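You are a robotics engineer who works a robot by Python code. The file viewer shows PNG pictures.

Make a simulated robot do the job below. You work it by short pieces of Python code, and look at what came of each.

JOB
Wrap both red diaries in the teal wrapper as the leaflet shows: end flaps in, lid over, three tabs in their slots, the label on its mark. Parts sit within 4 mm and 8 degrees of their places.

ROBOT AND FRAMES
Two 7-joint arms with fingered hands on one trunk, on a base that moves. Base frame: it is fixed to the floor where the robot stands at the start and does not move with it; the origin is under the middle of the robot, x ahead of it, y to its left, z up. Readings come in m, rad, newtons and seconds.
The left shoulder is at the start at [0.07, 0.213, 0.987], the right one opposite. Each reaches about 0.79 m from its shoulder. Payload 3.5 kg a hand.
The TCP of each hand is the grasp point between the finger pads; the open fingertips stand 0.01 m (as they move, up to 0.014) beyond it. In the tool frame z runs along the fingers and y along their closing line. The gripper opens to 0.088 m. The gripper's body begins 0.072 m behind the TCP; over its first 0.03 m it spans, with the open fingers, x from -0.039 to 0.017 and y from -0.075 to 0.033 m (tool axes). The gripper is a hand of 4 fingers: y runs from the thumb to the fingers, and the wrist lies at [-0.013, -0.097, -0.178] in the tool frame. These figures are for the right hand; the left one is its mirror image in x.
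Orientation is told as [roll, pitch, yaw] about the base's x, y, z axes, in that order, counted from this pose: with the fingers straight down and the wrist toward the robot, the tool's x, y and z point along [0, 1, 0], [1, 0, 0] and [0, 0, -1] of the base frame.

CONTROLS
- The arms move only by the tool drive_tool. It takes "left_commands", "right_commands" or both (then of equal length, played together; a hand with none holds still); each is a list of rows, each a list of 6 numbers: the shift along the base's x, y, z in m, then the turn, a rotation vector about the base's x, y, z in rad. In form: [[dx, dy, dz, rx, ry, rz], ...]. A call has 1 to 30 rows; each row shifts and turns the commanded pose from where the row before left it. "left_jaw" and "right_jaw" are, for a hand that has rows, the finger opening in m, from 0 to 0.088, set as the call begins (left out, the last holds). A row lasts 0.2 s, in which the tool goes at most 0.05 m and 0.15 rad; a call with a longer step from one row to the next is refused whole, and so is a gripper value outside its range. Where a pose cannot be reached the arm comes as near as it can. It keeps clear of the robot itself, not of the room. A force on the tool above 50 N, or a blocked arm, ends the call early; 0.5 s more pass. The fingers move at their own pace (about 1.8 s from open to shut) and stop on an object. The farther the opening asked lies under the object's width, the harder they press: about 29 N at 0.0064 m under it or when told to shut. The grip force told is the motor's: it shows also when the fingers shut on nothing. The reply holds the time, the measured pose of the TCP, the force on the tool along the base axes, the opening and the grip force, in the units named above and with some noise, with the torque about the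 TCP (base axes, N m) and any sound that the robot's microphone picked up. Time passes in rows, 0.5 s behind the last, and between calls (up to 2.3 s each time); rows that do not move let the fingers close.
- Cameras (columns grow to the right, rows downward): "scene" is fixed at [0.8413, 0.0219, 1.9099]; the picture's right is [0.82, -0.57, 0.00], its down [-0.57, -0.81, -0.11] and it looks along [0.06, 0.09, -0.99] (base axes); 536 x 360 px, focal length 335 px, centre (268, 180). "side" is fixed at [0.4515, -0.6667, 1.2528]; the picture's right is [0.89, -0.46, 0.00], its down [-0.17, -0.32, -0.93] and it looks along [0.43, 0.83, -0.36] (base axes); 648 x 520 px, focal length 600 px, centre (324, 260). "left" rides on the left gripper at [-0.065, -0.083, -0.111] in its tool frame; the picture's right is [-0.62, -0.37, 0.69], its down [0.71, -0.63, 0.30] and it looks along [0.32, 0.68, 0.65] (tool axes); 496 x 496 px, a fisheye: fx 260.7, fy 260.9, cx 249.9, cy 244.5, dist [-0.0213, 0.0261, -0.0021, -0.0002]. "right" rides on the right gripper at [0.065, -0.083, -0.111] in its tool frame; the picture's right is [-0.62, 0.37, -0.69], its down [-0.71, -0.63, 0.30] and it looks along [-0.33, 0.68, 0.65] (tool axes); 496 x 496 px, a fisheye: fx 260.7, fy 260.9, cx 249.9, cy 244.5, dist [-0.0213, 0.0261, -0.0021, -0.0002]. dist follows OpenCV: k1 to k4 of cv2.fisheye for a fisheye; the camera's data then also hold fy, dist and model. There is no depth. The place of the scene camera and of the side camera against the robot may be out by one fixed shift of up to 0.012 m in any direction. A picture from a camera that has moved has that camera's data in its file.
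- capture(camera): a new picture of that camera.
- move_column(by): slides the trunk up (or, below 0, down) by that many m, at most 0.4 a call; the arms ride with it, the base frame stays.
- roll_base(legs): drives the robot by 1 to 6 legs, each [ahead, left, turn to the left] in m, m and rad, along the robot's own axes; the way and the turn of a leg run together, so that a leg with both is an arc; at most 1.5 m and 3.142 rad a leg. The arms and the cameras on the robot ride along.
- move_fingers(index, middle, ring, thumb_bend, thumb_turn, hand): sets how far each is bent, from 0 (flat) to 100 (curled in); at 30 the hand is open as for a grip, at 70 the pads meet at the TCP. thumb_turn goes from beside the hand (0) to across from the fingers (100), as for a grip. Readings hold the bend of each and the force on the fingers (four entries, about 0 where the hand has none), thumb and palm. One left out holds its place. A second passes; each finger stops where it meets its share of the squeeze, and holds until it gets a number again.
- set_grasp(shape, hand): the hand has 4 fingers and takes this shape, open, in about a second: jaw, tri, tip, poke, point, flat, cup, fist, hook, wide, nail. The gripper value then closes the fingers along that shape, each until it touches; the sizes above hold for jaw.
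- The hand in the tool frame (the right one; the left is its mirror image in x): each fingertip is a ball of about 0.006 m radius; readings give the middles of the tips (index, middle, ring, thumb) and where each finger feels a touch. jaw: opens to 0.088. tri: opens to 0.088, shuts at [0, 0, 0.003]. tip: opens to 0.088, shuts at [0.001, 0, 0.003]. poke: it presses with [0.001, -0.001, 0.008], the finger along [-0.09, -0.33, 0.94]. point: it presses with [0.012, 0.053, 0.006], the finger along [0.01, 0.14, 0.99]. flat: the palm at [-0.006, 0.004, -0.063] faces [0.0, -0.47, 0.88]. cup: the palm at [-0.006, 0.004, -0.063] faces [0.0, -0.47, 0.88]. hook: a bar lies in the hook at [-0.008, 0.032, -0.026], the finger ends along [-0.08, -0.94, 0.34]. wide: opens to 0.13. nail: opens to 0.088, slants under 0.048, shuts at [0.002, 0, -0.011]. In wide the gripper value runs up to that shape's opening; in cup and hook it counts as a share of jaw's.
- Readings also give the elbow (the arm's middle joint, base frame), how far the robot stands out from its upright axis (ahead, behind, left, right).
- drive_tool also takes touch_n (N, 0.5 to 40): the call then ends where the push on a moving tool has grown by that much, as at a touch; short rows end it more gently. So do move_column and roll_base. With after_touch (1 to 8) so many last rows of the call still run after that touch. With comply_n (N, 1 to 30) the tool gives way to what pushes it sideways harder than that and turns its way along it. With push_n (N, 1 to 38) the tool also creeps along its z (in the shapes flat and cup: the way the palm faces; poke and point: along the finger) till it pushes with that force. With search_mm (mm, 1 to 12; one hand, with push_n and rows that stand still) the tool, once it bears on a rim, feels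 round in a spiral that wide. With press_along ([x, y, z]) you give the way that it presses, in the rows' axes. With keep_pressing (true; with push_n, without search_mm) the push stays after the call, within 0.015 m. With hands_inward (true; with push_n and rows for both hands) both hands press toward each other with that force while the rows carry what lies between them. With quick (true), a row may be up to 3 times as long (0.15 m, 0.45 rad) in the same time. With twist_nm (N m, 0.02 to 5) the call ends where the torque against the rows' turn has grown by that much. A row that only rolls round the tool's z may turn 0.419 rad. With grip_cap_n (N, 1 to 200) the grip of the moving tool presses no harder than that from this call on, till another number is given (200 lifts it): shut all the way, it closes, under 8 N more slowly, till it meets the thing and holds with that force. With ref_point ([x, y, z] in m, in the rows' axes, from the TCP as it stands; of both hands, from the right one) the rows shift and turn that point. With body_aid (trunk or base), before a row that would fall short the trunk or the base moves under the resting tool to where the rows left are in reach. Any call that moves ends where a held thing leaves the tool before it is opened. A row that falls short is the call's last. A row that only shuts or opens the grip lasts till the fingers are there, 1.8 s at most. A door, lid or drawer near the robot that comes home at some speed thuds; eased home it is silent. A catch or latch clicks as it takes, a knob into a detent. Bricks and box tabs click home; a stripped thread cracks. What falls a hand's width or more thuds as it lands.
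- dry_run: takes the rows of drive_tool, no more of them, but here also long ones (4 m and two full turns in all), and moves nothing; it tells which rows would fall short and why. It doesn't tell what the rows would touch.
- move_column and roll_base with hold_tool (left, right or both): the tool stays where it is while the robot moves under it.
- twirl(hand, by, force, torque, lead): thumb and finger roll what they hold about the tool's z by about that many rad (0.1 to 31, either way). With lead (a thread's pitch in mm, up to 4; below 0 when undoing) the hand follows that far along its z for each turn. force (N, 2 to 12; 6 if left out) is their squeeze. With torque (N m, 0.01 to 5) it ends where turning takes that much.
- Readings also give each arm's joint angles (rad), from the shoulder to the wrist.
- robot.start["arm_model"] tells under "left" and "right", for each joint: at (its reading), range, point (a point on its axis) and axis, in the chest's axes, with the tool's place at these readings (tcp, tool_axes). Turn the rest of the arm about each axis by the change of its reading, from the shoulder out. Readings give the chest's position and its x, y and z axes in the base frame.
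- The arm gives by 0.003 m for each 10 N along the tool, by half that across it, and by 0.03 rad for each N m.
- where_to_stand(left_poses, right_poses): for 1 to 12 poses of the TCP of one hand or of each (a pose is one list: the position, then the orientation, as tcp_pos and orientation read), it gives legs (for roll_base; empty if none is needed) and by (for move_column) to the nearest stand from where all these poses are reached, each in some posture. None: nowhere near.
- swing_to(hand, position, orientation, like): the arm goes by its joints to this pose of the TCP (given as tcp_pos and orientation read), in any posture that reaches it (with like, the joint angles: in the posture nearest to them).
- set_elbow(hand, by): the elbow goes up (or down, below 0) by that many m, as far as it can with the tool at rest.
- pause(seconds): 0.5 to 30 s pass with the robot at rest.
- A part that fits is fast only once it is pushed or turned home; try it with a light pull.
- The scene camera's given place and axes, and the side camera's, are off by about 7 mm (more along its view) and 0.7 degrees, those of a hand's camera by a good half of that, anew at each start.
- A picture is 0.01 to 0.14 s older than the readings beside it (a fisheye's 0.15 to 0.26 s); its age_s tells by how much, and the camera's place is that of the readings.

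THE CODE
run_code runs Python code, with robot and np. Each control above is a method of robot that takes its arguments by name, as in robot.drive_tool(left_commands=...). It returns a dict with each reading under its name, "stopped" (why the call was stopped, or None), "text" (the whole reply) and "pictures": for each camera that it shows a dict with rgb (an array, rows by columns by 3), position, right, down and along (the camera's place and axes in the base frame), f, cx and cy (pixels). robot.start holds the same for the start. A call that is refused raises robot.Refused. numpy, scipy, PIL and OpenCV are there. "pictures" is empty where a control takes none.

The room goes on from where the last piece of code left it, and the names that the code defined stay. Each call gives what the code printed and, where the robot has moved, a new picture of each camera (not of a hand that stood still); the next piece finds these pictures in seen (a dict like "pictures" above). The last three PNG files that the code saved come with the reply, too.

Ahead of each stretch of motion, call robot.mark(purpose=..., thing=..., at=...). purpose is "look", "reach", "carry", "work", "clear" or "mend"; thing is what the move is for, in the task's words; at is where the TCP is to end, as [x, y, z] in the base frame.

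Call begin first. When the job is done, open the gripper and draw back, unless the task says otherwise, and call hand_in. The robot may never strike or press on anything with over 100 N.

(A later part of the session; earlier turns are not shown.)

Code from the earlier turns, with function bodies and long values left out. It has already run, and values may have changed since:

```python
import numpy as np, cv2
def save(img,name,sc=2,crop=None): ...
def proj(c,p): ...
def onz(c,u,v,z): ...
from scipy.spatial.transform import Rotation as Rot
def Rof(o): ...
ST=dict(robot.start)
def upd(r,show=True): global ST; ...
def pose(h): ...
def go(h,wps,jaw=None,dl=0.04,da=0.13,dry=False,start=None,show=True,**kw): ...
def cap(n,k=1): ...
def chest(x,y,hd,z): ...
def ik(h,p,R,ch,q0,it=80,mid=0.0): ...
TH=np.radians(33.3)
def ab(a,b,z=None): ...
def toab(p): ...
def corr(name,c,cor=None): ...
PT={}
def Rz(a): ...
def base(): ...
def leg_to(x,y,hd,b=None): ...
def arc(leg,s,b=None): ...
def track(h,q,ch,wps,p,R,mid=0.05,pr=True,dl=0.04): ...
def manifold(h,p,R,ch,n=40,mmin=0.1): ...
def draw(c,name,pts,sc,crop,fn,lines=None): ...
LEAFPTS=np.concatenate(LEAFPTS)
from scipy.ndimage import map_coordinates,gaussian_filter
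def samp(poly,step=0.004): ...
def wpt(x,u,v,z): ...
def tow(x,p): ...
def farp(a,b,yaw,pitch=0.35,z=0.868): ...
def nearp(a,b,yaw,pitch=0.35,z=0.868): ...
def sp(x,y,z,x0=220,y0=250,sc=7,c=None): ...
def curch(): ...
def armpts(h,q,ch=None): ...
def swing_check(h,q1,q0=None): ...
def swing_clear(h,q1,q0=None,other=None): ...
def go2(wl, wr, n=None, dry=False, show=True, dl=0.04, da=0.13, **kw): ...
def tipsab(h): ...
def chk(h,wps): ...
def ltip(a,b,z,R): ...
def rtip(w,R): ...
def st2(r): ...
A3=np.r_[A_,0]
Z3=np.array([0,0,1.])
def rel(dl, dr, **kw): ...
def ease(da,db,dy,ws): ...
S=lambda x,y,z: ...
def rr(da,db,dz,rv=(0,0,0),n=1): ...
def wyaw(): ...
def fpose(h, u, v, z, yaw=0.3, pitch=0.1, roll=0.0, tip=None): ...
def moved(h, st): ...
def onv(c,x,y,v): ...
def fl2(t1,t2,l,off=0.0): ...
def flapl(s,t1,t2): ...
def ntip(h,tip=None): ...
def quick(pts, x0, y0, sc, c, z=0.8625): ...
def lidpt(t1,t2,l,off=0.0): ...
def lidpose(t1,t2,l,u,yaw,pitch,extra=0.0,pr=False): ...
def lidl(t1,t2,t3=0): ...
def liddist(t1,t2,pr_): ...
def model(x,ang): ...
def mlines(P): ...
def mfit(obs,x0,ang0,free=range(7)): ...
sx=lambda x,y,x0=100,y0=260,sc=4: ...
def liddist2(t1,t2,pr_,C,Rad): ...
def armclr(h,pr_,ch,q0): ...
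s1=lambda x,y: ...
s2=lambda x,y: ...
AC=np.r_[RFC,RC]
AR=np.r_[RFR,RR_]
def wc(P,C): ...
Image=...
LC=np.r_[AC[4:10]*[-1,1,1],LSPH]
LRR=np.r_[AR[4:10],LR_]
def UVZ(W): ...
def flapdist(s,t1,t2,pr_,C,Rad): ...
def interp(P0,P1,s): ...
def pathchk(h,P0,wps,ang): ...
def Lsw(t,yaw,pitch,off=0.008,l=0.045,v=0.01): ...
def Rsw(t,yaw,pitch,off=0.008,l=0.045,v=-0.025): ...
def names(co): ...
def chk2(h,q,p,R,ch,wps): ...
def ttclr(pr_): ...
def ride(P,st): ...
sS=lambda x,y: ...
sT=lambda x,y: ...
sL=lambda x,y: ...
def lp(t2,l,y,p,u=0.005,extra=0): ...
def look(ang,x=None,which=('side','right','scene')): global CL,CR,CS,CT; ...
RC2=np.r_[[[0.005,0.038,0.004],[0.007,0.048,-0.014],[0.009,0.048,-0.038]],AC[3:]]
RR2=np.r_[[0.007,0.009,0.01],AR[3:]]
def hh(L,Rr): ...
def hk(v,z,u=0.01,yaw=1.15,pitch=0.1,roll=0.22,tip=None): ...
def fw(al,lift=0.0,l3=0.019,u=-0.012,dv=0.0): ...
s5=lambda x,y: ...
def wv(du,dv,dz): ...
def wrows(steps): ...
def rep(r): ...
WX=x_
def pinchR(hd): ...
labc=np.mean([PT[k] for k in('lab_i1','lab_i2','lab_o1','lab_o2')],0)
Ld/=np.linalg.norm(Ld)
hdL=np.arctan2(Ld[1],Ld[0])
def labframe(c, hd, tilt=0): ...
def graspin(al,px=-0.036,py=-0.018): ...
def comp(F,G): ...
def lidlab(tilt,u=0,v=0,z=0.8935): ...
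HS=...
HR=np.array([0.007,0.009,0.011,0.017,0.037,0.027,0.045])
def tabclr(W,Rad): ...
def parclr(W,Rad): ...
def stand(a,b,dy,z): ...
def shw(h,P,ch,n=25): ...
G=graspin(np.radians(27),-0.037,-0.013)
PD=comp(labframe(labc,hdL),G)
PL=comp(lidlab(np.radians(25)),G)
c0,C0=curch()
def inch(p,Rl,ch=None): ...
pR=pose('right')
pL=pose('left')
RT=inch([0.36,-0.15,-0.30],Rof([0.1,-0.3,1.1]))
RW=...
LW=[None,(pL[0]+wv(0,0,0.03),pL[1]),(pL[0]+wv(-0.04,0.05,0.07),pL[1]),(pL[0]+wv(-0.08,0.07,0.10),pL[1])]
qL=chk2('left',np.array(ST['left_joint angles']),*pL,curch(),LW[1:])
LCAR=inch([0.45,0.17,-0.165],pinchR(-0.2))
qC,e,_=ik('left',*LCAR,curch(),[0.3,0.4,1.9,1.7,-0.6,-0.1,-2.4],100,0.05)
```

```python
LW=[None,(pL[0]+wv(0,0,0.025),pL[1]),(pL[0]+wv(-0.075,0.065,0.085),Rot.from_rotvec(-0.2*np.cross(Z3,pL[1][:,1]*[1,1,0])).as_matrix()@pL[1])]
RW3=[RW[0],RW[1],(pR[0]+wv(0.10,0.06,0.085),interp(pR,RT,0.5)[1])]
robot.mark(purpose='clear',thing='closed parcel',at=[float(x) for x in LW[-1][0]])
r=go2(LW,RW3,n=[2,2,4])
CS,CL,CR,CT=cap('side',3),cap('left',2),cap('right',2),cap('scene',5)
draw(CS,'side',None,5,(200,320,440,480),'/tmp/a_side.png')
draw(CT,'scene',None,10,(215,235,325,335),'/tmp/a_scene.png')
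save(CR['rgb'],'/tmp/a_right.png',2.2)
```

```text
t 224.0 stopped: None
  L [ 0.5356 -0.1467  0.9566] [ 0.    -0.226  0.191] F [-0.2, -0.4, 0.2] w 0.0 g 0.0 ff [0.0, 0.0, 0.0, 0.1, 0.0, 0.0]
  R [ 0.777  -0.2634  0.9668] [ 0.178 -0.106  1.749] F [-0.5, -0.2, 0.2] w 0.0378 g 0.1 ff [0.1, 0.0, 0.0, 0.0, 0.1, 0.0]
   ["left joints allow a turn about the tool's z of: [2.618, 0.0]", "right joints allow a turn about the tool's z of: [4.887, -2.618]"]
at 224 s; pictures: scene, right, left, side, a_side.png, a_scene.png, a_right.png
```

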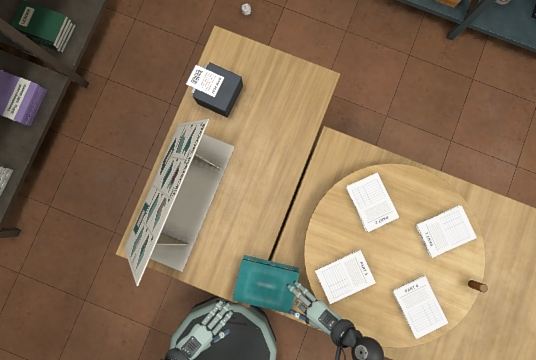

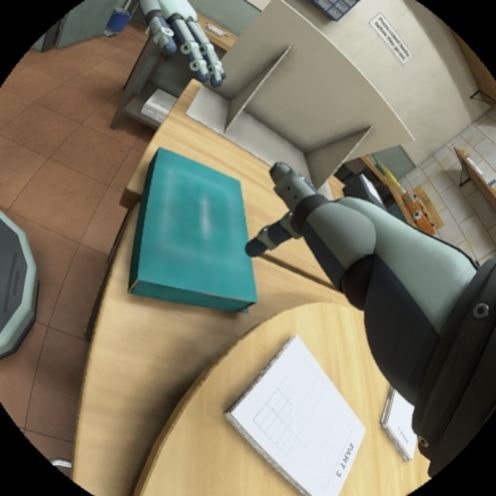

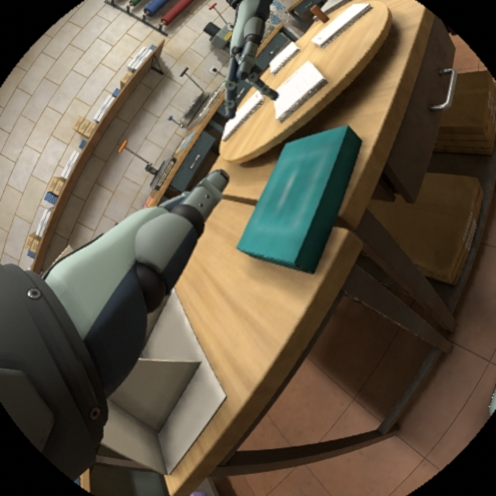

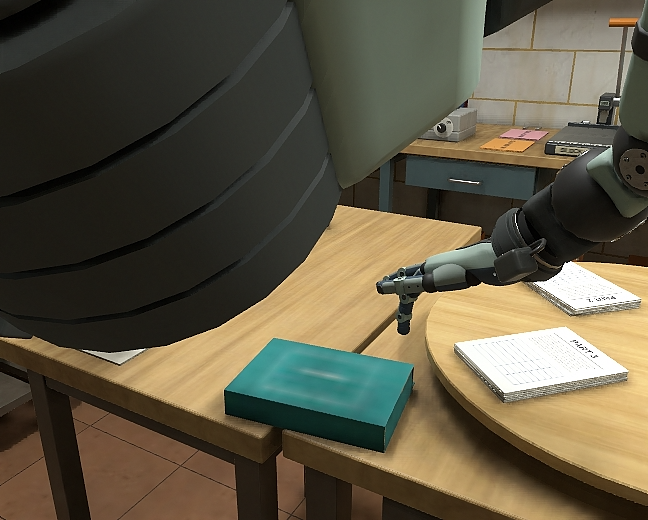

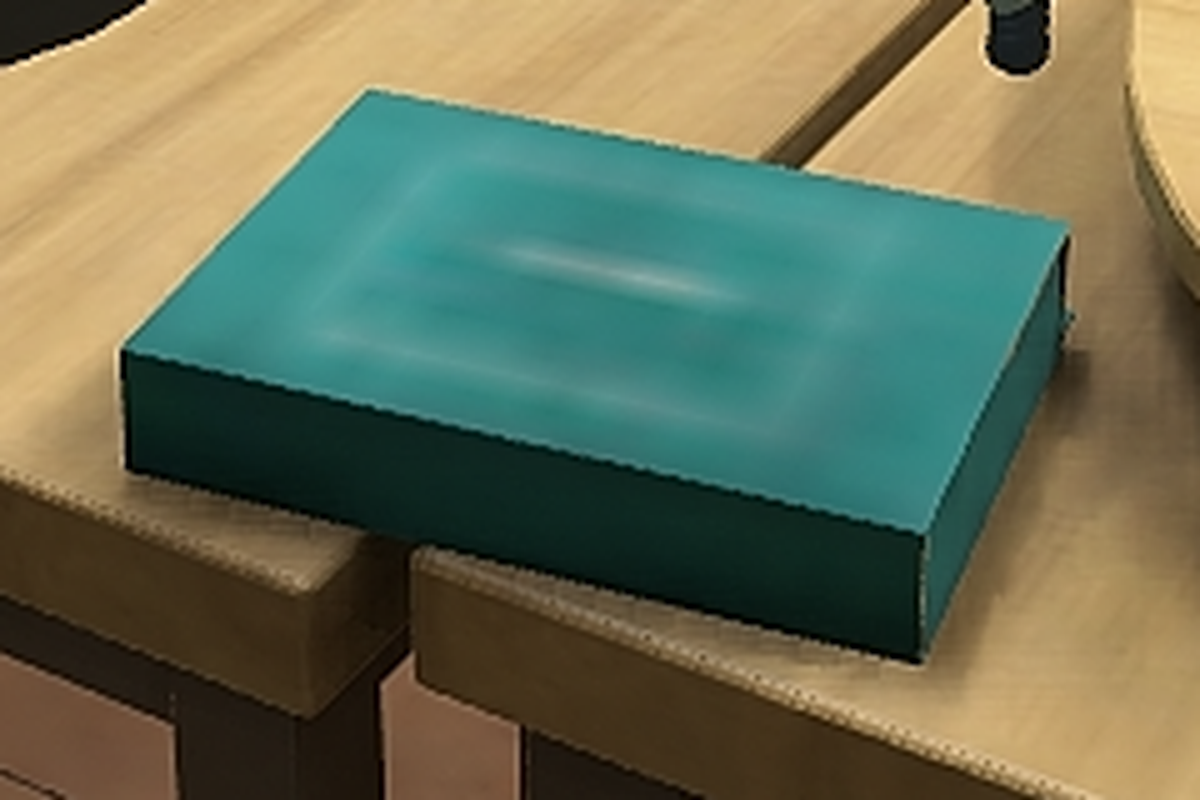

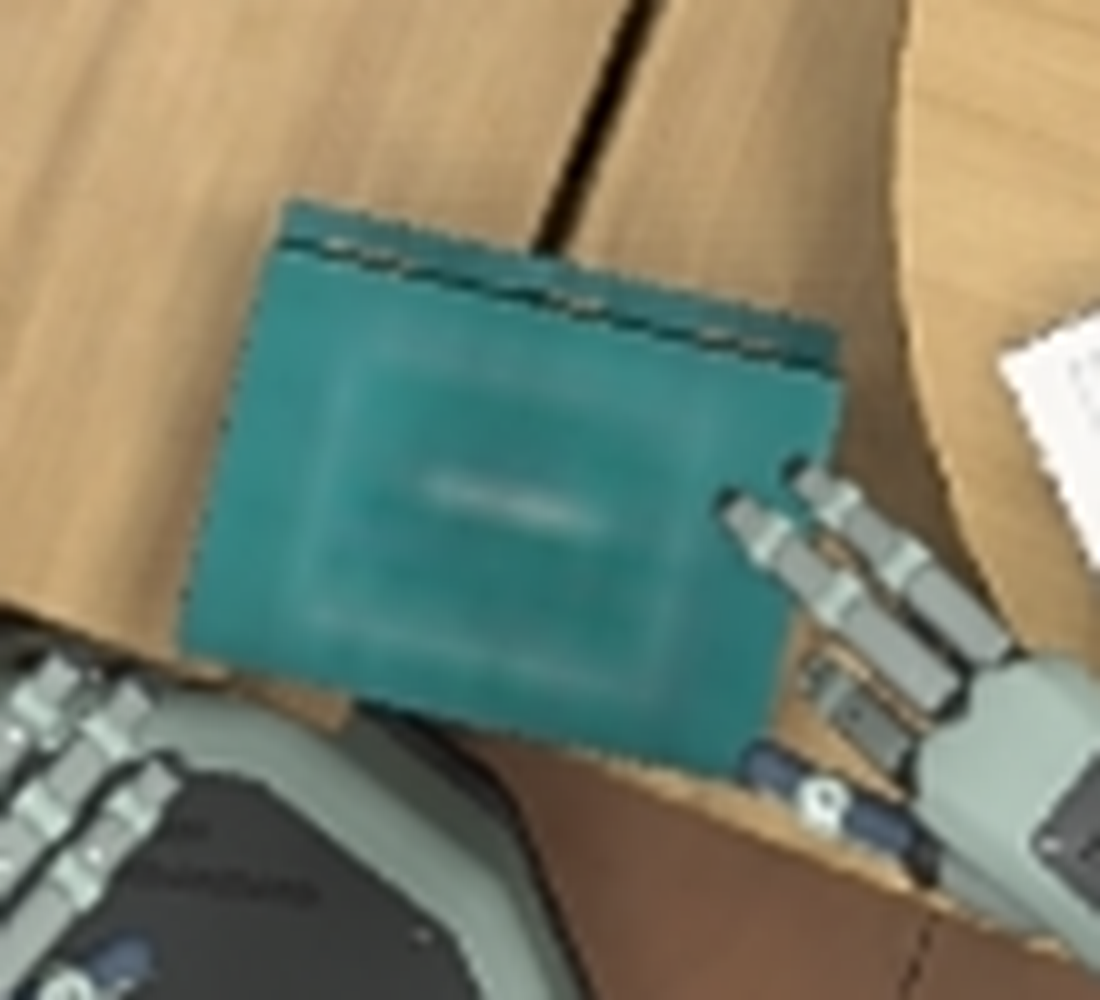

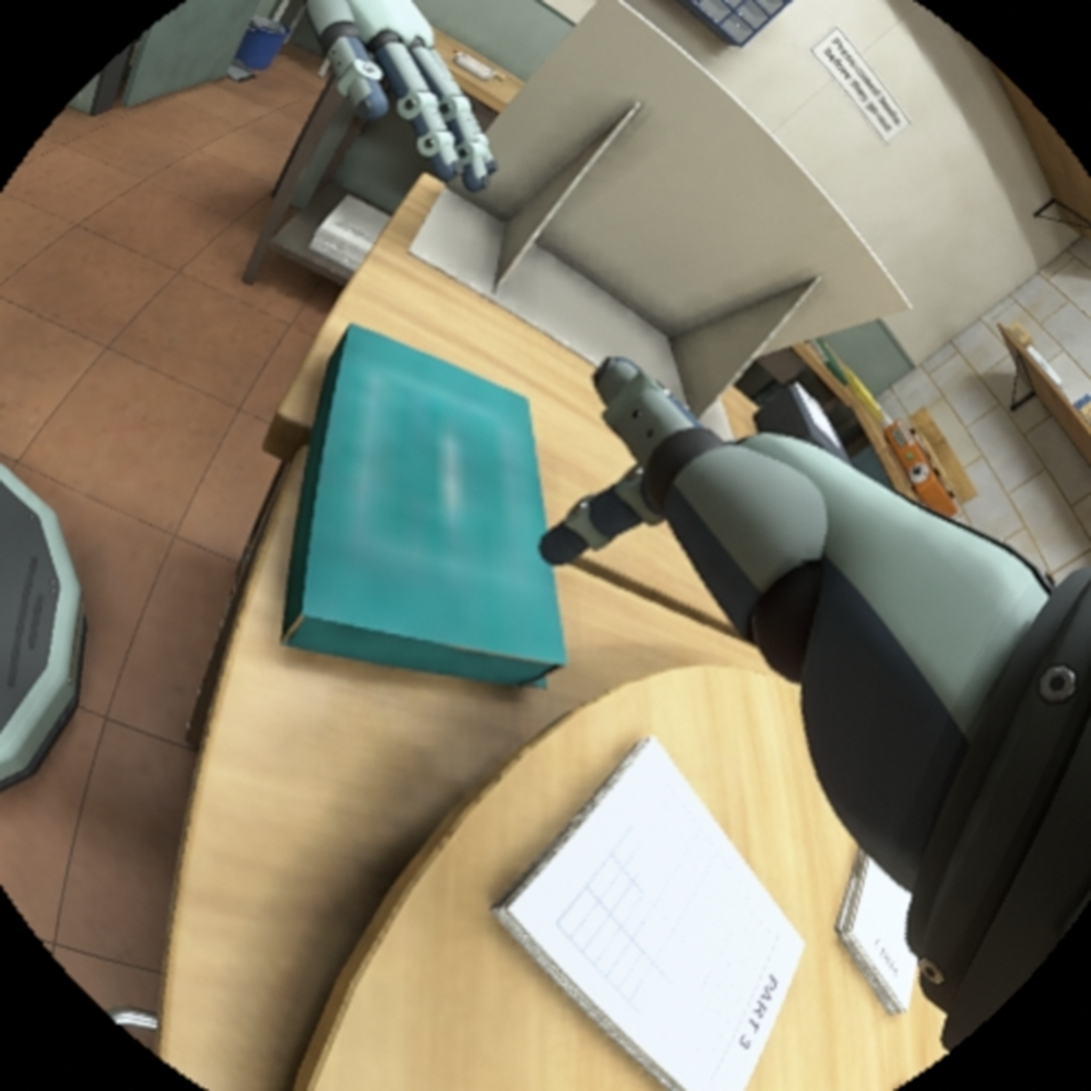

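```python
CSp,CRp,CTp=CS,CR,CT
cs,ct,cr=corr('side',CS),corr('scene',CT),corr('right',CR)
s5=lambda x,y: sx(x,y,200,320,5); s10=lambda x,y: sx(x,y,215,235,10); s22=lambda x,y: sx(x,y,0,0,2.2)
cor={'side':(cs,[s5(122,348),s5(924,534),s5(1069,222),s5(367,90)]),'right':(cr,[s22(349,325),s22(301,613),s22(567,664),s22(528,399)]),'scene':(ct,[s10(178,648),s10(757,786),s10(848,377),s10(277,247)])}
outs=[]
for k,(c,px) in cor.items():
    W=np.array([onz(c,p[0],p[1],0.8935) for p in px]);print(k,np.array([tow(WX,w) for w in W]).round(4).tolist())
    # bilinear map from lid coordinates to the world through this camera's own corners
    Hm=cv2.getPerspectiveTransform(np.float32([[-0.088,0.061],[0.088,0.061],[0.088,-0.061],[-0.088,-0.061]]),np.float32(W[:,:2]))
    uu,vv=np.meshgrid(np.arange(-0.1,0.1,0.0004)+0.0002,np.arange(-0.07,0.07,0.0004)+0.0002)
    XY=cv2.perspectiveTransform(np.stack([uu,vv],-1).astype(np.float32),Hm);Pw=np.c_[XY.reshape(-1,2),np.full(uu.size,0.8935)]
    q=proj(c,Pw).reshape(*uu.shape,2).astype(np.float32);im=cv2.remap(c['rgb'],q[...,0],q[...,1],cv2.INTER_CUBIC)
    red=im[...,0].astype(float);ins=red[40:-40,45:-45];e=np.clip((red-np.percentile(ins,1))/(np.percentile(ins,97)-np.percentile(ins,1)),0,1)*255
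    e=np.repeat(e[...,None],3,2).astype(np.uint8);e[175,::4]=(255,0,0);e[::4,250]=(255,0,0)
    cv2.rectangle(e,(250-120,175-87),(250+120,175+87),(0,255,0),1)
    outs.append(np.concatenate([im,e],1))
    pu=gaussian_filter(red[[*range(105,150),*range(200,245)]].mean(0),3);pv=gaussian_filter(red[:,[*range(150,190),*range(310,350)]].mean(1),3)
    fu=lambda p,a,b,o:(a+np.argmax(p[a:b])+0.5)*0.0004-o
    print('  u lines %.4f %.4f  v lines %.4f %.4f'%(fu(pu,80,180,0.1),fu(pu,320,420,0.1),fu(pv,45,130,0.07),fu(pv,220,305,0.07)))
Image.fromarray(np.concatenate(outs,0)).save('/tmp/mark.png')
```

```text
side [[-0.0862, 0.061], [0.0884, 0.061], [0.0881, -0.0609], [-0.0868, -0.0593]]
  u lines -0.0566 0.0506  v lines -0.0410 0.0402
right [[-0.0803, 0.0617], [0.0881, 0.0621], [0.088, -0.0578], [-0.0832, -0.0575]]
  u lines -0.0582 0.0502  v lines -0.0414 0.0398
scene [[-0.0881, 0.0574], [0.0872, 0.0575], [0.0876, -0.0636], [-0.0868, -0.0623]]
  u lines -0.0570 0.0666  v lines -0.0394 0.0422
at 224 s; pictures: mark.png
```

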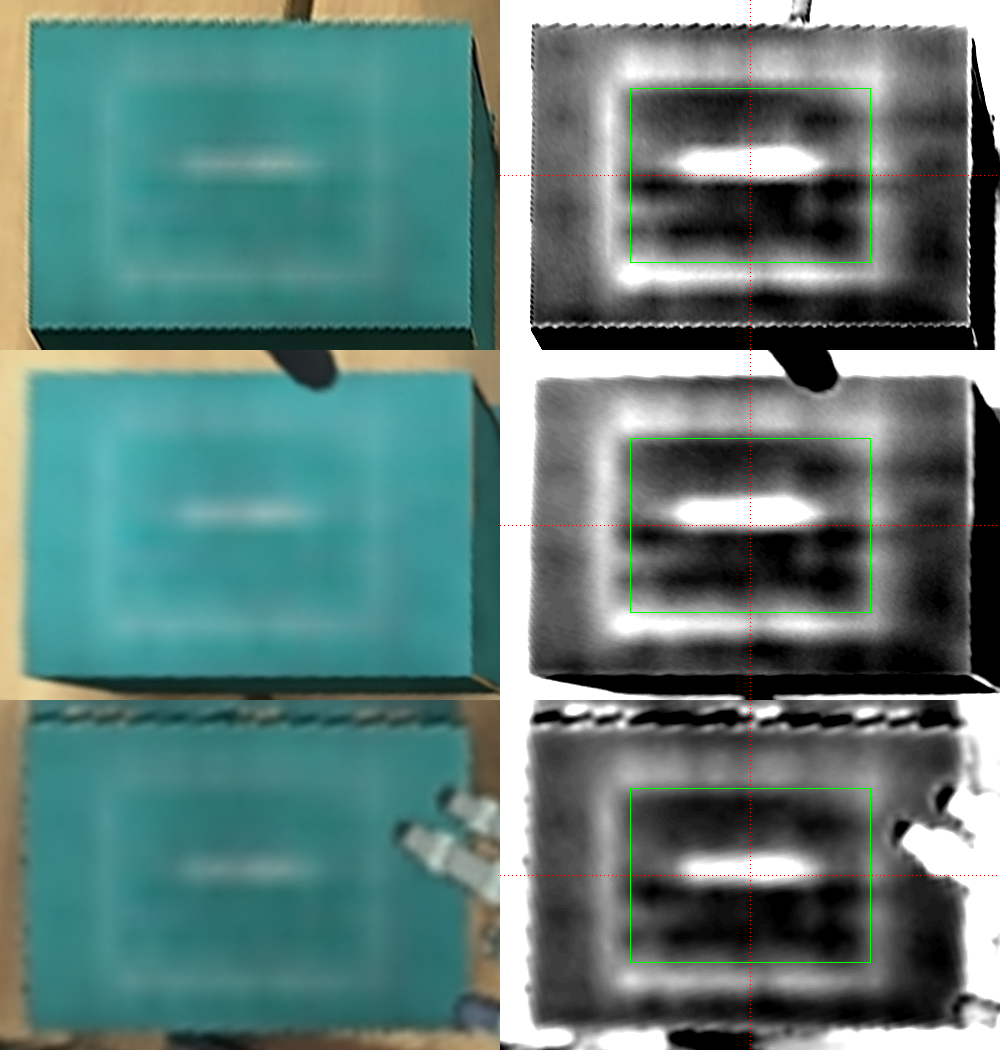

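```python
qL=np.array(ST['left_joint angles']);qR=np.array(ST['right_joint angles']);print(qL.round(2),qR.round(2))
pL=pose('left');pR=pose('right');c0,C0=curch()
def chf(p): return (C0.T@(p-c0)).round(2)
for pos,yw in [((0.45,0.17,-0.165),-0.2),((0.45,0.15,-0.2),-0.7),((0.42,0.25,-0.25),-0.5),((0.45,0.1,-0.1),-0.9),((0.5,0.3,-0.165),-0.2)]:
    T_=inch(pos,pinchR(yw));o=track('left',qL,curch(),[T_],*pL,pr=False);print(pos,yw,'cart err %.3f'%max(x[1] for x in o),o[-1][0].round(2),'elb',chf(o[-1][2][3]))
    for seed in ([0.9,0.6,1.5,1.7,-0.9,0.0,-2.2],):
        q,e,pts=ik('left',*T_,curch(),seed,100,0);path_=[armpts('left',qL+(q-qL)*s)[0] for s in np.linspace(0,1,7)]
        print('     swing',q.round(2),round(e,4),[chf(p).tolist() for p in path_[1:-1]])
```

```text
[ 1.98  0.2   0.74  2.31  0.3   0.92 -0.59] [ 2.26  0.7  -0.1   1.75 -0.47 -0.45 -1.28]
(0.45, 0.17, -0.165) -0.2 cart err 0.000 [ 0.38  0.85  1.68  2.05 -1.43 -0.26 -2.66] elb [ 0.15  0.42 -0.2 ]
     swing [ 0.38  0.85  1.68  2.05 -1.43 -0.26 -2.66] 0.0 [[0.33, -0.09, -0.28], [0.31, -0.14, -0.23], [0.35, -0.14, -0.17], [0.41, -0.08, -0.14], [0.45, 0.04, -0.15]]
(0.45, 0.15, -0.2) -0.7 cart err 0.000 [ 0.67  0.91  1.36  1.73 -1.43 -0.47 -2.03] elb [ 0.19  0.43 -0.16]
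     swing [ 0.6   0.92  1.47  1.74 -1.36 -0.5  -2.05] 0.0 [[0.35, -0.08, -0.28], [0.35, -0.12, -0.25], [0.39, -0.12, -0.21], [0.44, -0.06, -0.19], [0.47, 0.04, -0.19]]
(0.42, 0.25, -0.25) -0.5 cart err 0.000 [ 0.09  0.92  1.99  1.56 -1.42 -0.68 -1.92] elb [ 0.1   0.43 -0.2 ]
     swing [ 0.08  0.92  2.    1.57 -1.41 -0.69 -1.93] 0.0002 [[0.34, -0.11, -0.27], [0.36, -0.16, -0.22], [0.42, -0.12, -0.18], [0.48, -0.01, -0.19], [0.48, 0.13, -0.22]]
(0.45, 0.1, -0.1) -0.9 cart err 0.000 [ 1.28  0.92  0.87  2.   -1.43 -0.29 -2.  ] elb [ 0.25  0.43 -0.07]
     swing [ 0.86  1.03  1.46  2.04 -1.07 -0.4  -2.07] 0.0001 [[0.35, -0.07, -0.28], [0.34, -0.11, -0.24], [0.36, -0.11, -0.19], [0.4, -0.07, -0.14], [0.44, 0.01, -0.11]]
(0.5, 0.3, -0.165) -0.2 cart err 0.000 [ 0.41  1.07  1.82  1.74 -1.42 -0.23 -2.13] elb [ 0.14  0.46 -0.15]
     swing [ 0.41  1.07  1.83  1.74 -1.42 -0.24 -2.13] 0.0001 [[0.36, -0.09, -0.27], [0.39, -0.13, -0.22], [0.45, -0.09, -0.18], [0.52, 0.02, -0.16], [0.54, 0.16, -0.17]]
at 224 s; pictures: none, as the robot has not moved
```

```python
RT=inch([0.36,-0.17,-0.29],Rof([0.1,-0.3,1.1]))
LCAR=inch([0.42,0.16,-0.19],pinchR(-0.6))
Lmid=(interp(pL,LCAR,0.5)[0]-0.02*A3,Rz(-0.25)@interp(pL,LCAR,0.5)[1])
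for wps in ([LCAR],[Lmid,LCAR]):
    o=track('left',qL,curch(),wps,*pL,pr=False);print('err %.3f'%max(x[1] for x in o),'min q5',min(x[0][4] for x in o).round(2),o[-1][0].round(2))
    go('left',wps,dry=True)
qLc=o[-1][0];qRt=track('right',qR,curch(),[RT],*pR,pr=False)[-1][0];print(qRt.round(2))
LALL=np.r_[LC,HS];LALLR=np.r_[LRR,HR]
def sweep(stands,qs,n=12):
    for s0,s1 in zip(stands[:-1],stands[1:]):
        res={}
        b0=np.r_[ab(s0[0],s0[1])[:2],TH+s0[2]];b1=np.r_[ab(s1[0],s1[1])[:2],TH+s1[2]];leg=leg_to(*b1,b=b0)
        for s in np.linspace(0,1,n):
            bb=arc(leg,s,b0);ch=chest(bb[0],bb[1],bb[2],s0[3]+(s1[3]-s0[3])*s)
            A=toab(np.r_[bb[:2],0]);res.setdefault('base',[]).append(np.hypot(max(0,-0.0165-A[0]),max(0,A[1]-0.437))-0.27);res.setdefault('base-shelf',[]).append(1.33-A[1]-0.27)
            for h,q in qs.items():
                p,R,pts=armpts(h,q,ch);C,Rad=(LALL,LALLR) if h=='left' else (AC,AR)
                W=np.r_[p+C@R.T,np.linspace(pts[3],pts[5],5)];Rr=np.r_[Rad,[0.06]*5]
                res.setdefault(h+' leaf',[]).append((np.linalg.norm(W[:,None]-LEAFPTS[None],axis=2).min(1)-Rr).min())
                res.setdefault(h+' table',[]).append(tabclr(W,Rr).min());res.setdefault(h+' shelf',[]).append(min(1.33-toab(w)[1]-r_0 for w,r_0 in zip(W,Rr)))
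        print(np.round(leg,3),{k:round(float(min(v)),3) for k,v in res.items()})
A=toab(np.r_[base()[:2],0]);S_now=(A[0],A[1],base()[2]-TH,1.2386)
sweep([S_now,(-0.55,0.55,-0.35,1.2386),(0.06,0.88,-1.0,1.2386),(0.06,0.88,-1.0,1.10)],{'left':qLc,'right':qRt})
```

```text
err 0.000 min q5 -1.43 [ 0.55  0.99  1.42  1.91 -1.43 -0.47 -2.22]
11 every row is in reach
left fingertips at the last pose, as now bent (base frame): [[0.41, -0.026, 1.131], [0.41, -0.007, 1.139], [0.402, 0.01, 1.133], [0.398, -0.053, 1.098]]
err 0.000 min q5 -1.43 [ 0.55  0.99  1.42  1.91 -1.43 -0.47 -2.22]
12 every row is in reach
left fingertips at the last pose, as now bent (base frame): [[0.41, -0.026, 1.131], [0.41, -0.006, 1.139], [0.402, 0.01, 1.133], [0.398, -0.053, 1.098]]
[ 2.22  0.74 -0.15  2.22 -0.61 -0.14 -1.75]
[-0.125  0.562 -0.599] {'base': 0.169, 'base-shelf': 0.51, 'left leaf': 0.099, 'left table': 0.187, 'left shelf': 0.359, 'right leaf': 0.199, 'right table': 0.123, 'right shelf': 1.004}
[ 0.275  0.65  -0.65 ] {'base': 0.137, 'base-shelf': 0.18, 'left leaf': 0.224, 'left table': 0.223, 'left shelf': 0.255, 'right leaf': 0.058, 'right table': 0.121, 'right shelf': 0.775}
[0. 0. 0.] {'base': 0.173, 'base-shelf': 0.18, 'left leaf': 0.191, 'left table': 0.171, 'left shelf': 0.287, 'right leaf': 0.011, 'right table': 0.013, 'right shelf': 0.775}
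at 224 s; pictures: scene, side
```

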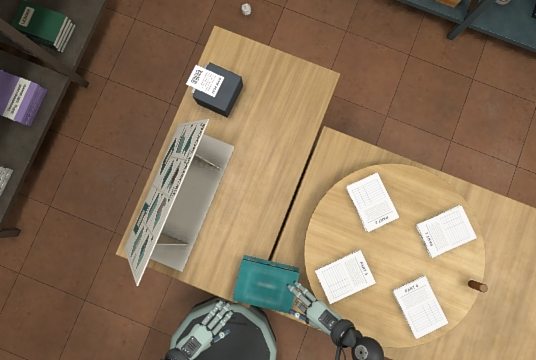

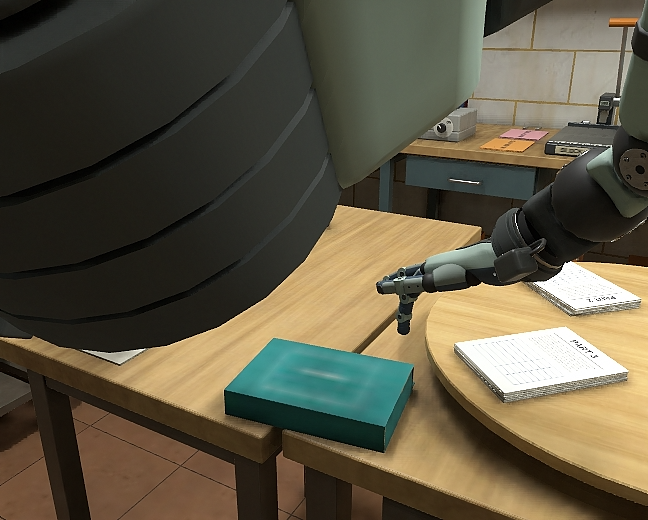

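```python
RT=inch([0.31,-0.15,-0.31],Rof([0.0,-0.15,1.35]))
o=track('right',qR,curch(),[RT],*pR,pr=False);qRt=o[-1][0];print(qRt.round(2),max(x[1] for x in o),np.r_[toab(RT[0]),RT[0][2]],parclr(RT[0]+AC@RT[1].T,AR).min(),[parclr(interp(pR,RT,s)[0]+RC2@interp(pR,RT,s)[1].T,RR2).min().round(3) for s in np.linspace(0,1,6)])
go('right',[RT],dry=True)
for S1 in [(0.10,0.90,-1.0),(0.14,0.91,-1.0),(0.14,0.91,-1.15),(0.18,0.92,-1.1)]:
    print(S1);sweep([(-0.55,0.58,-0.35,1.2386),(*S1,1.2386),(*S1,1.11)],{'left':qLc,'right':qRt},8)
    ch=stand(*S1,1.11);p,R,_=armpts('left',qLc,ch);PRE=(PD[0]-0.07*PD[1][:,2],PD[1])
    o=track('left',qLc,ch,[PRE,PD],p,R,pr=False);print('   err %.3f'%max(x[1] for x in o),o[-1][0].round(2),'d %.2f'%np.linalg.norm(o[-1][2][5]-o[-1][2][1]),np.r_[toab(p),p[2]].round(2))
```

```text
[ 2.19  0.58 -0.13  2.36 -0.54 -0.01 -1.95] 1.6969664510369625e-05 [-0.1136 -0.0805  0.93  ] 0.10586164661691809 [np.float64(0.067), np.float64(0.06), np.float64(0.055), np.float64(0.067), np.float64(0.082), np.float64(0.106)]
6 every row is in reach
right fingertips at the last pose, as now bent (base frame): [[0.559, -0.279, 0.931], [0.541, -0.229, 0.959], [0.561, -0.224, 0.961], [0.532, -0.29, 0.975]]
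(0.1, 0.9, -1.0)
[ 0.313  0.668 -0.65 ] {'base': 0.152, 'base-shelf': 0.16, 'left leaf': 0.248, 'left table': 0.24, 'left shelf': 0.229, 'right leaf': 0.117, 'right table': 0.117, 'right shelf': 0.717}
[0. 0. 0.] {'base': 0.193, 'base-shelf': 0.16, 'left leaf': 0.216, 'left table': 0.193, 'left shelf': 0.267, 'right leaf': 0.064, 'right table': 0.062, 'right shelf': 0.717}
   err 0.000 [ 0.79  0.3   1.77  0.96 -1.22 -0.12 -2.15] d 0.51 [0.46 0.63 0.92]
(0.14, 0.91, -1.0)
[ 0.338  0.701 -0.65 ] {'base': 0.151, 'base-shelf': 0.15, 'left leaf': 0.248, 'left table': 0.24, 'left shelf': 0.22, 'right leaf': 0.114, 'right table': 0.116, 'right shelf': 0.707}
[0. 0. 0.] {'base': 0.203, 'base-shelf': 0.15, 'left leaf': 0.236, 'left table': 0.202, 'left shelf': 0.257, 'right leaf': 0.072, 'right table': 0.067, 'right shelf': 0.707}
   err 0.000 [ 0.77  0.24  1.76  1.   -1.24 -0.1  -2.25] d 0.51 [0.5  0.64 0.92]
(0.14, 0.91, -1.15)
[ 0.288  0.731 -0.8  ] {'base': 0.166, 'base-shelf': 0.15, 'left leaf': 0.234, 'left table': 0.23, 'left shelf': 0.243, 'right leaf': 0.132, 'right table': 0.123, 'right shelf': 0.692}
[0. 0. 0.] {'base': 0.203, 'base-shelf': 0.15, 'left leaf': 0.176, 'left table': 0.154, 'left shelf': 0.327, 'right leaf': 0.085, 'right table': 0.077, 'right shelf': 0.692}
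   err 0.000 [ 0.7   0.46  1.81  1.21 -1.3  -0.05 -2.33] d 0.48 [0.46 0.59 0.92]
(0.18, 0.92, -1.1)
[ 0.329  0.756 -0.75 ] {'base': 0.161, 'base-shelf': 0.14, 'left leaf': 0.248, 'left table': 0.24, 'left shelf': 0.226, 'right leaf': 0.129, 'right table': 0.12, 'right shelf': 0.688}
[0. 0. 0.] {'base': 0.213, 'base-shelf': 0.14, 'left leaf': 0.217, 'left table': 0.178, 'left shelf': 0.294, 'right leaf': 0.088, 'right table': 0.08, 'right shelf': 0.688}
   err 0.000 [ 0.72  0.31  1.77  1.16 -1.3  -0.05 -2.4 ] d 0.49 [0.51 0.62 0.92]
at 224 s; pictures: scene, side
```

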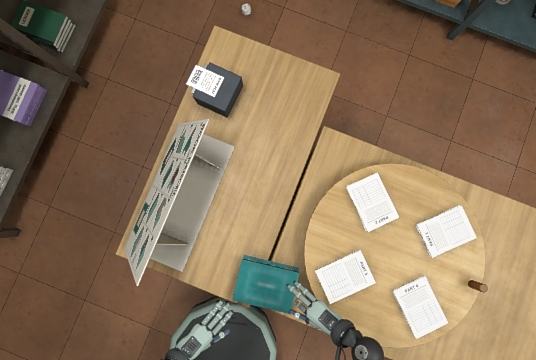

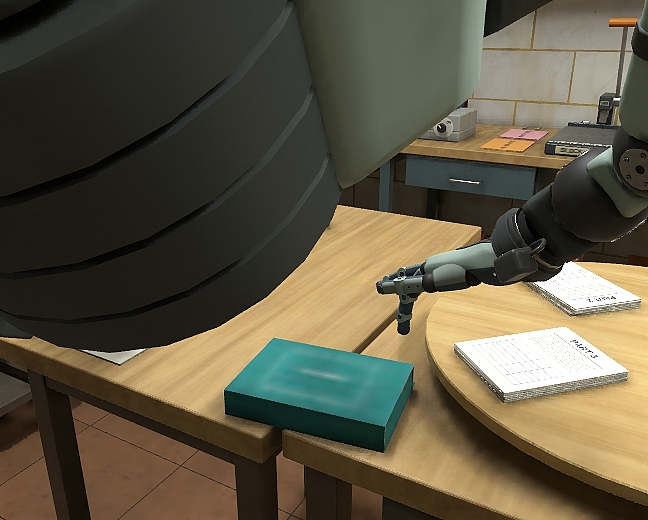

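```python
S1=(0.12,0.90,-1.05)
robot.mark(purpose='reach',thing='label on the dispenser',at=[float(x) for x in PD[0]])
r=go2([LCAR],[RT],n=[12],right_jaw=0.088)
print(np.round(ST['left_joint angles'],2),np.round(ST['right_joint angles'],2),ST['stands out'])
qs={h:np.array(ST[h+'_joint angles']) for h in('left','right')}
A=toab(np.r_[base()[:2],0]);S_now=(A[0],A[1],base()[2]-TH,ST['chest position'][2])
sweep([S_now,(-0.55,0.58,-0.37,S_now[3]),(*S1,S_now[3]),(*S1,1.11)],qs)
ch=stand(*S1,1.11);p,R,_=armpts('left',qs['left'],ch)
o=track('left',qs['left'],ch,[PRE,PD],p,R,pr=False);print('   err %.3f'%max(x[1] for x in o),o[-1][0].round(2))
```

```text
t 227.8 stopped: None
  L [ 0.43   -0.0124  1.0494] [-0.76  -1.568  0.982] F [1.0, -0.1, 0.4] w 0.0 g 0.1 ff [0.0, 0.1, 0.0, 0.0, 0.0, 0.0]
  R [ 0.583  -0.3048  0.9294] [ 0.007 -0.148  2.185] F [0.1, 0.5, -0.8] w 0.0001 g 0.0 ff [0.0, 0.0, 0.0, 0.1, 0.0, 0.0]
   ["left joints allow a turn about the tool's z of: [1.047, -1.745]", "right joints allow a turn about the tool's z of: [0.524, -1.92]"]
[ 0.61  0.98  1.34  1.92 -1.45 -0.45 -2.22] [ 2.21  0.6  -0.13  2.36 -0.51 -0.03 -1.96] [0.433, 0.265, 0.513, 0.455]
[-0.132  0.591 -0.619] {'base': 0.169, 'base-shelf': 0.48, 'left leaf': 0.1, 'left table': 0.19, 'left shelf': 0.339, 'right leaf': 0.245, 'right table': 0.121, 'right shelf': 0.932}
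[ 0.305  0.693 -0.68 ] {'base': 0.151, 'base-shelf': 0.16, 'left leaf': 0.241, 'left table': 0.236, 'left shelf': 0.246, 'right leaf': 0.12, 'right table': 0.116, 'right shelf': 0.715}
[0. 0. 0.] {'base': 0.193, 'base-shelf': 0.16, 'left leaf': 0.199, 'left table': 0.175, 'left shelf': 0.297, 'right leaf': 0.066, 'right table': 0.064, 'right shelf': 0.715}
   err 0.000 [ 0.77  0.37  1.72  1.08 -1.28 -0.05 -2.22]
at 228 s; pictures: scene, right, left, side
```

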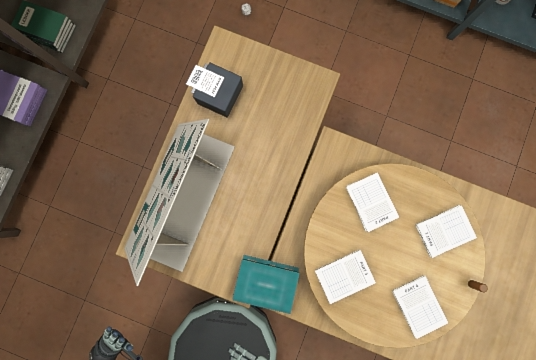

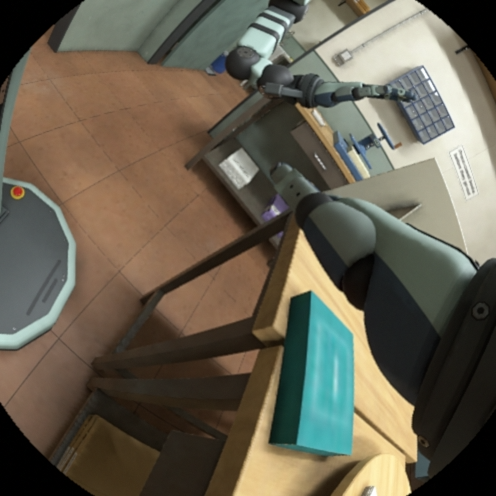

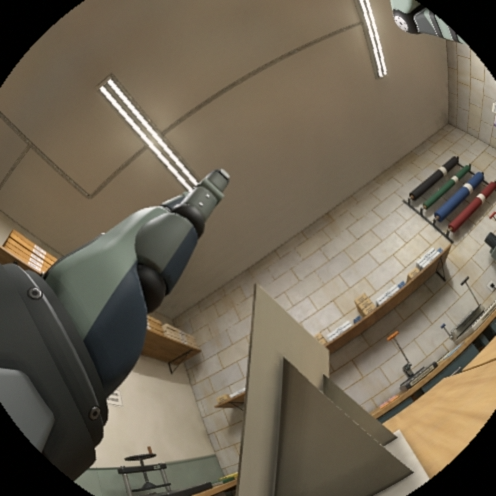

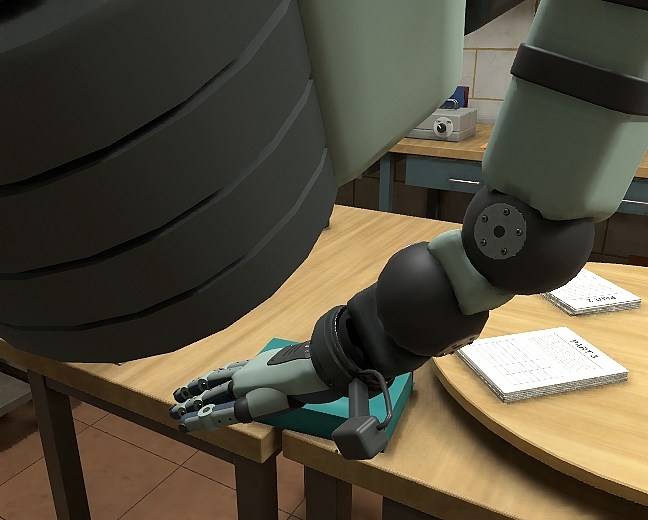

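```python
def legs_for(stands):
    b=base();L=[]
    for s_ in stands:
        t=np.r_[ab(s_[0],s_[1])[:2],TH+s_[2]];L.append(leg_to(*t,b=b));b=t
    return L
r=upd(robot.roll_base(legs=legs_for([(-0.55,0.58,-0.37),S1])))
print(toab(np.r_[base()[:2],0]),base()[2]-TH)
if not r['stopped']:
    r=upd(robot.set_grasp(shape='tri',hand='left'))
    A=toab(np.r_[base()[:2],0]);S_now=(A[0],A[1],base()[2]-TH,ST['chest position'][2])
    sweep([S_now,(*S_now[:3],1.11)],{h:np.array(ST[h+'_joint angles']) for h in('left','right')})
    print(ST['left_fingertips'],np.r_[toab(pose('left')[0]),pose('left')[0][2]])
```

```text
t 235.4 stopped: None
  L [0.6898 0.5916 1.0495] [-0.753 -1.568 -0.333] F [-1.0, 0.9, -0.4] w 0.0 g 0.1 ff [0.1, 0.1, 0.0, 0.0, 0.1, 0.0]
  R [0.4483 0.3661 0.9285] [ 0.005 -0.148  0.879] F [-1.0, -0.4, 0.6] w 0.0001 g 0.1 ff [0.0, 0.1, 0.1, 0.0, 0.0, 0.1]
[0.12   0.8996] -1.0531946409141115
t 236.3 stopped: None
  L [0.6893 0.5912 1.0498] [-0.637 -1.566 -0.446] F [0.2, 0.9, 0.4] w 0.0822 g 0.1 ff [0.1, 0.0, 0.0, 0.0, 0.0, 0.0]
  R [0.4479 0.3658 0.9285] [ 0.005 -0.148  0.879] F [1.0, 0.2, 0.4] w 0.0001 g 0.0 ff [0.0, 0.1, 0.0, 0.0, 0.1, 0.1]
[0. 0. 0.] {'base': 0.193, 'base-shelf': 0.16, 'left leaf': 0.198, 'left table': 0.174, 'left shelf': 0.299, 'right leaf': 0.066, 'right table': 0.063, 'right shelf': 0.715}
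[[-0.0077, 0.0502, 0.0021], [0.0066, 0.0514, 0.0032], [0.0214, -0.0058, -0.0429], [-0.0099, -0.0433, 0.0028]] [0.4658 0.6084 1.0498]
at 236 s; pictures: scene, right, left, side
```

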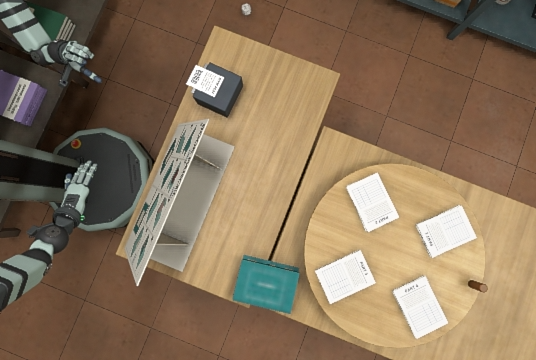

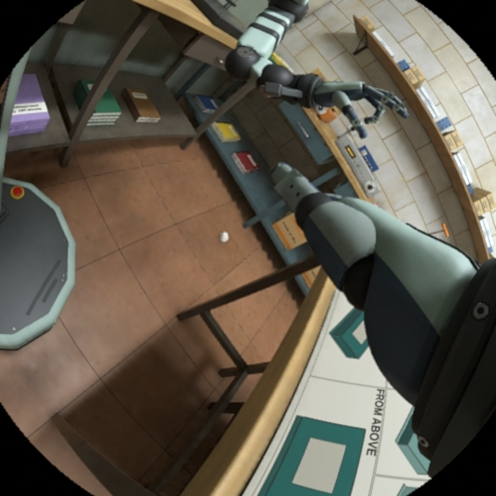

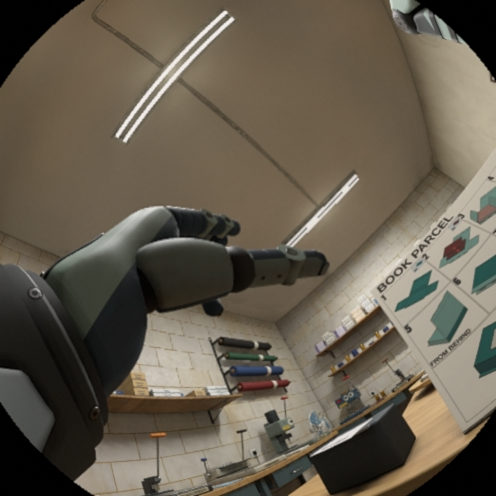

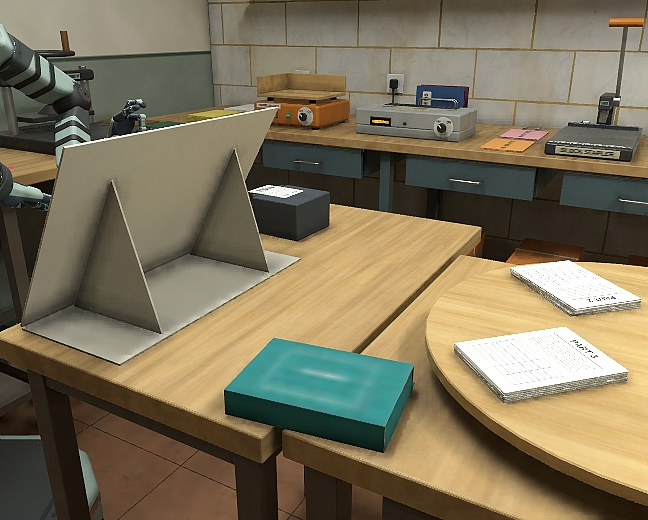

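```python
CL1,CR1=cap('left',3),cap('right',3);CT=cap('scene',5);CS=cap('side',3)
draw(CL1,'left',[PT[k] for k in('lab_i1','lab_i2','lab_o1','lab_o2','box_FR','box_NR')],8,(295,385,435,496),'/tmp/a_left.png')
cr=corr('right',CR1)
# rectify on the leaflet's plane
p0=ab(0.012,0.415,0.863);p1=ab(0.012,0.258,1.125);e1=-A3;e2=(p1-p0)/np.linalg.norm(p1-p0)
xs,ys=np.meshgrid(np.arange(-0.30,0.02,0.0003),np.arange(0.16,-0.02,-0.0003))
Pw=p0+xs.reshape(-1,1)*e1+ys.reshape(-1,1)*e2
q=proj(cr,Pw).reshape(*xs.shape,2).astype(np.float32);LEAF2=cv2.remap(cr['rgb'],q[...,0],q[...,1],cv2.INTER_CUBIC);Image.fromarray(LEAF2).save('/tmp/leaf2.png')
draw(CS,'side',[PT[k] for k in('lab_i1','lab_i2','lab_o1','lab_o2','box_FR','box_NR')],10,(235,170,345,250),'/tmp/a_side.png')
```

```text
at 236 s; pictures: a_left.png, leaf2.png, a_side.png
```

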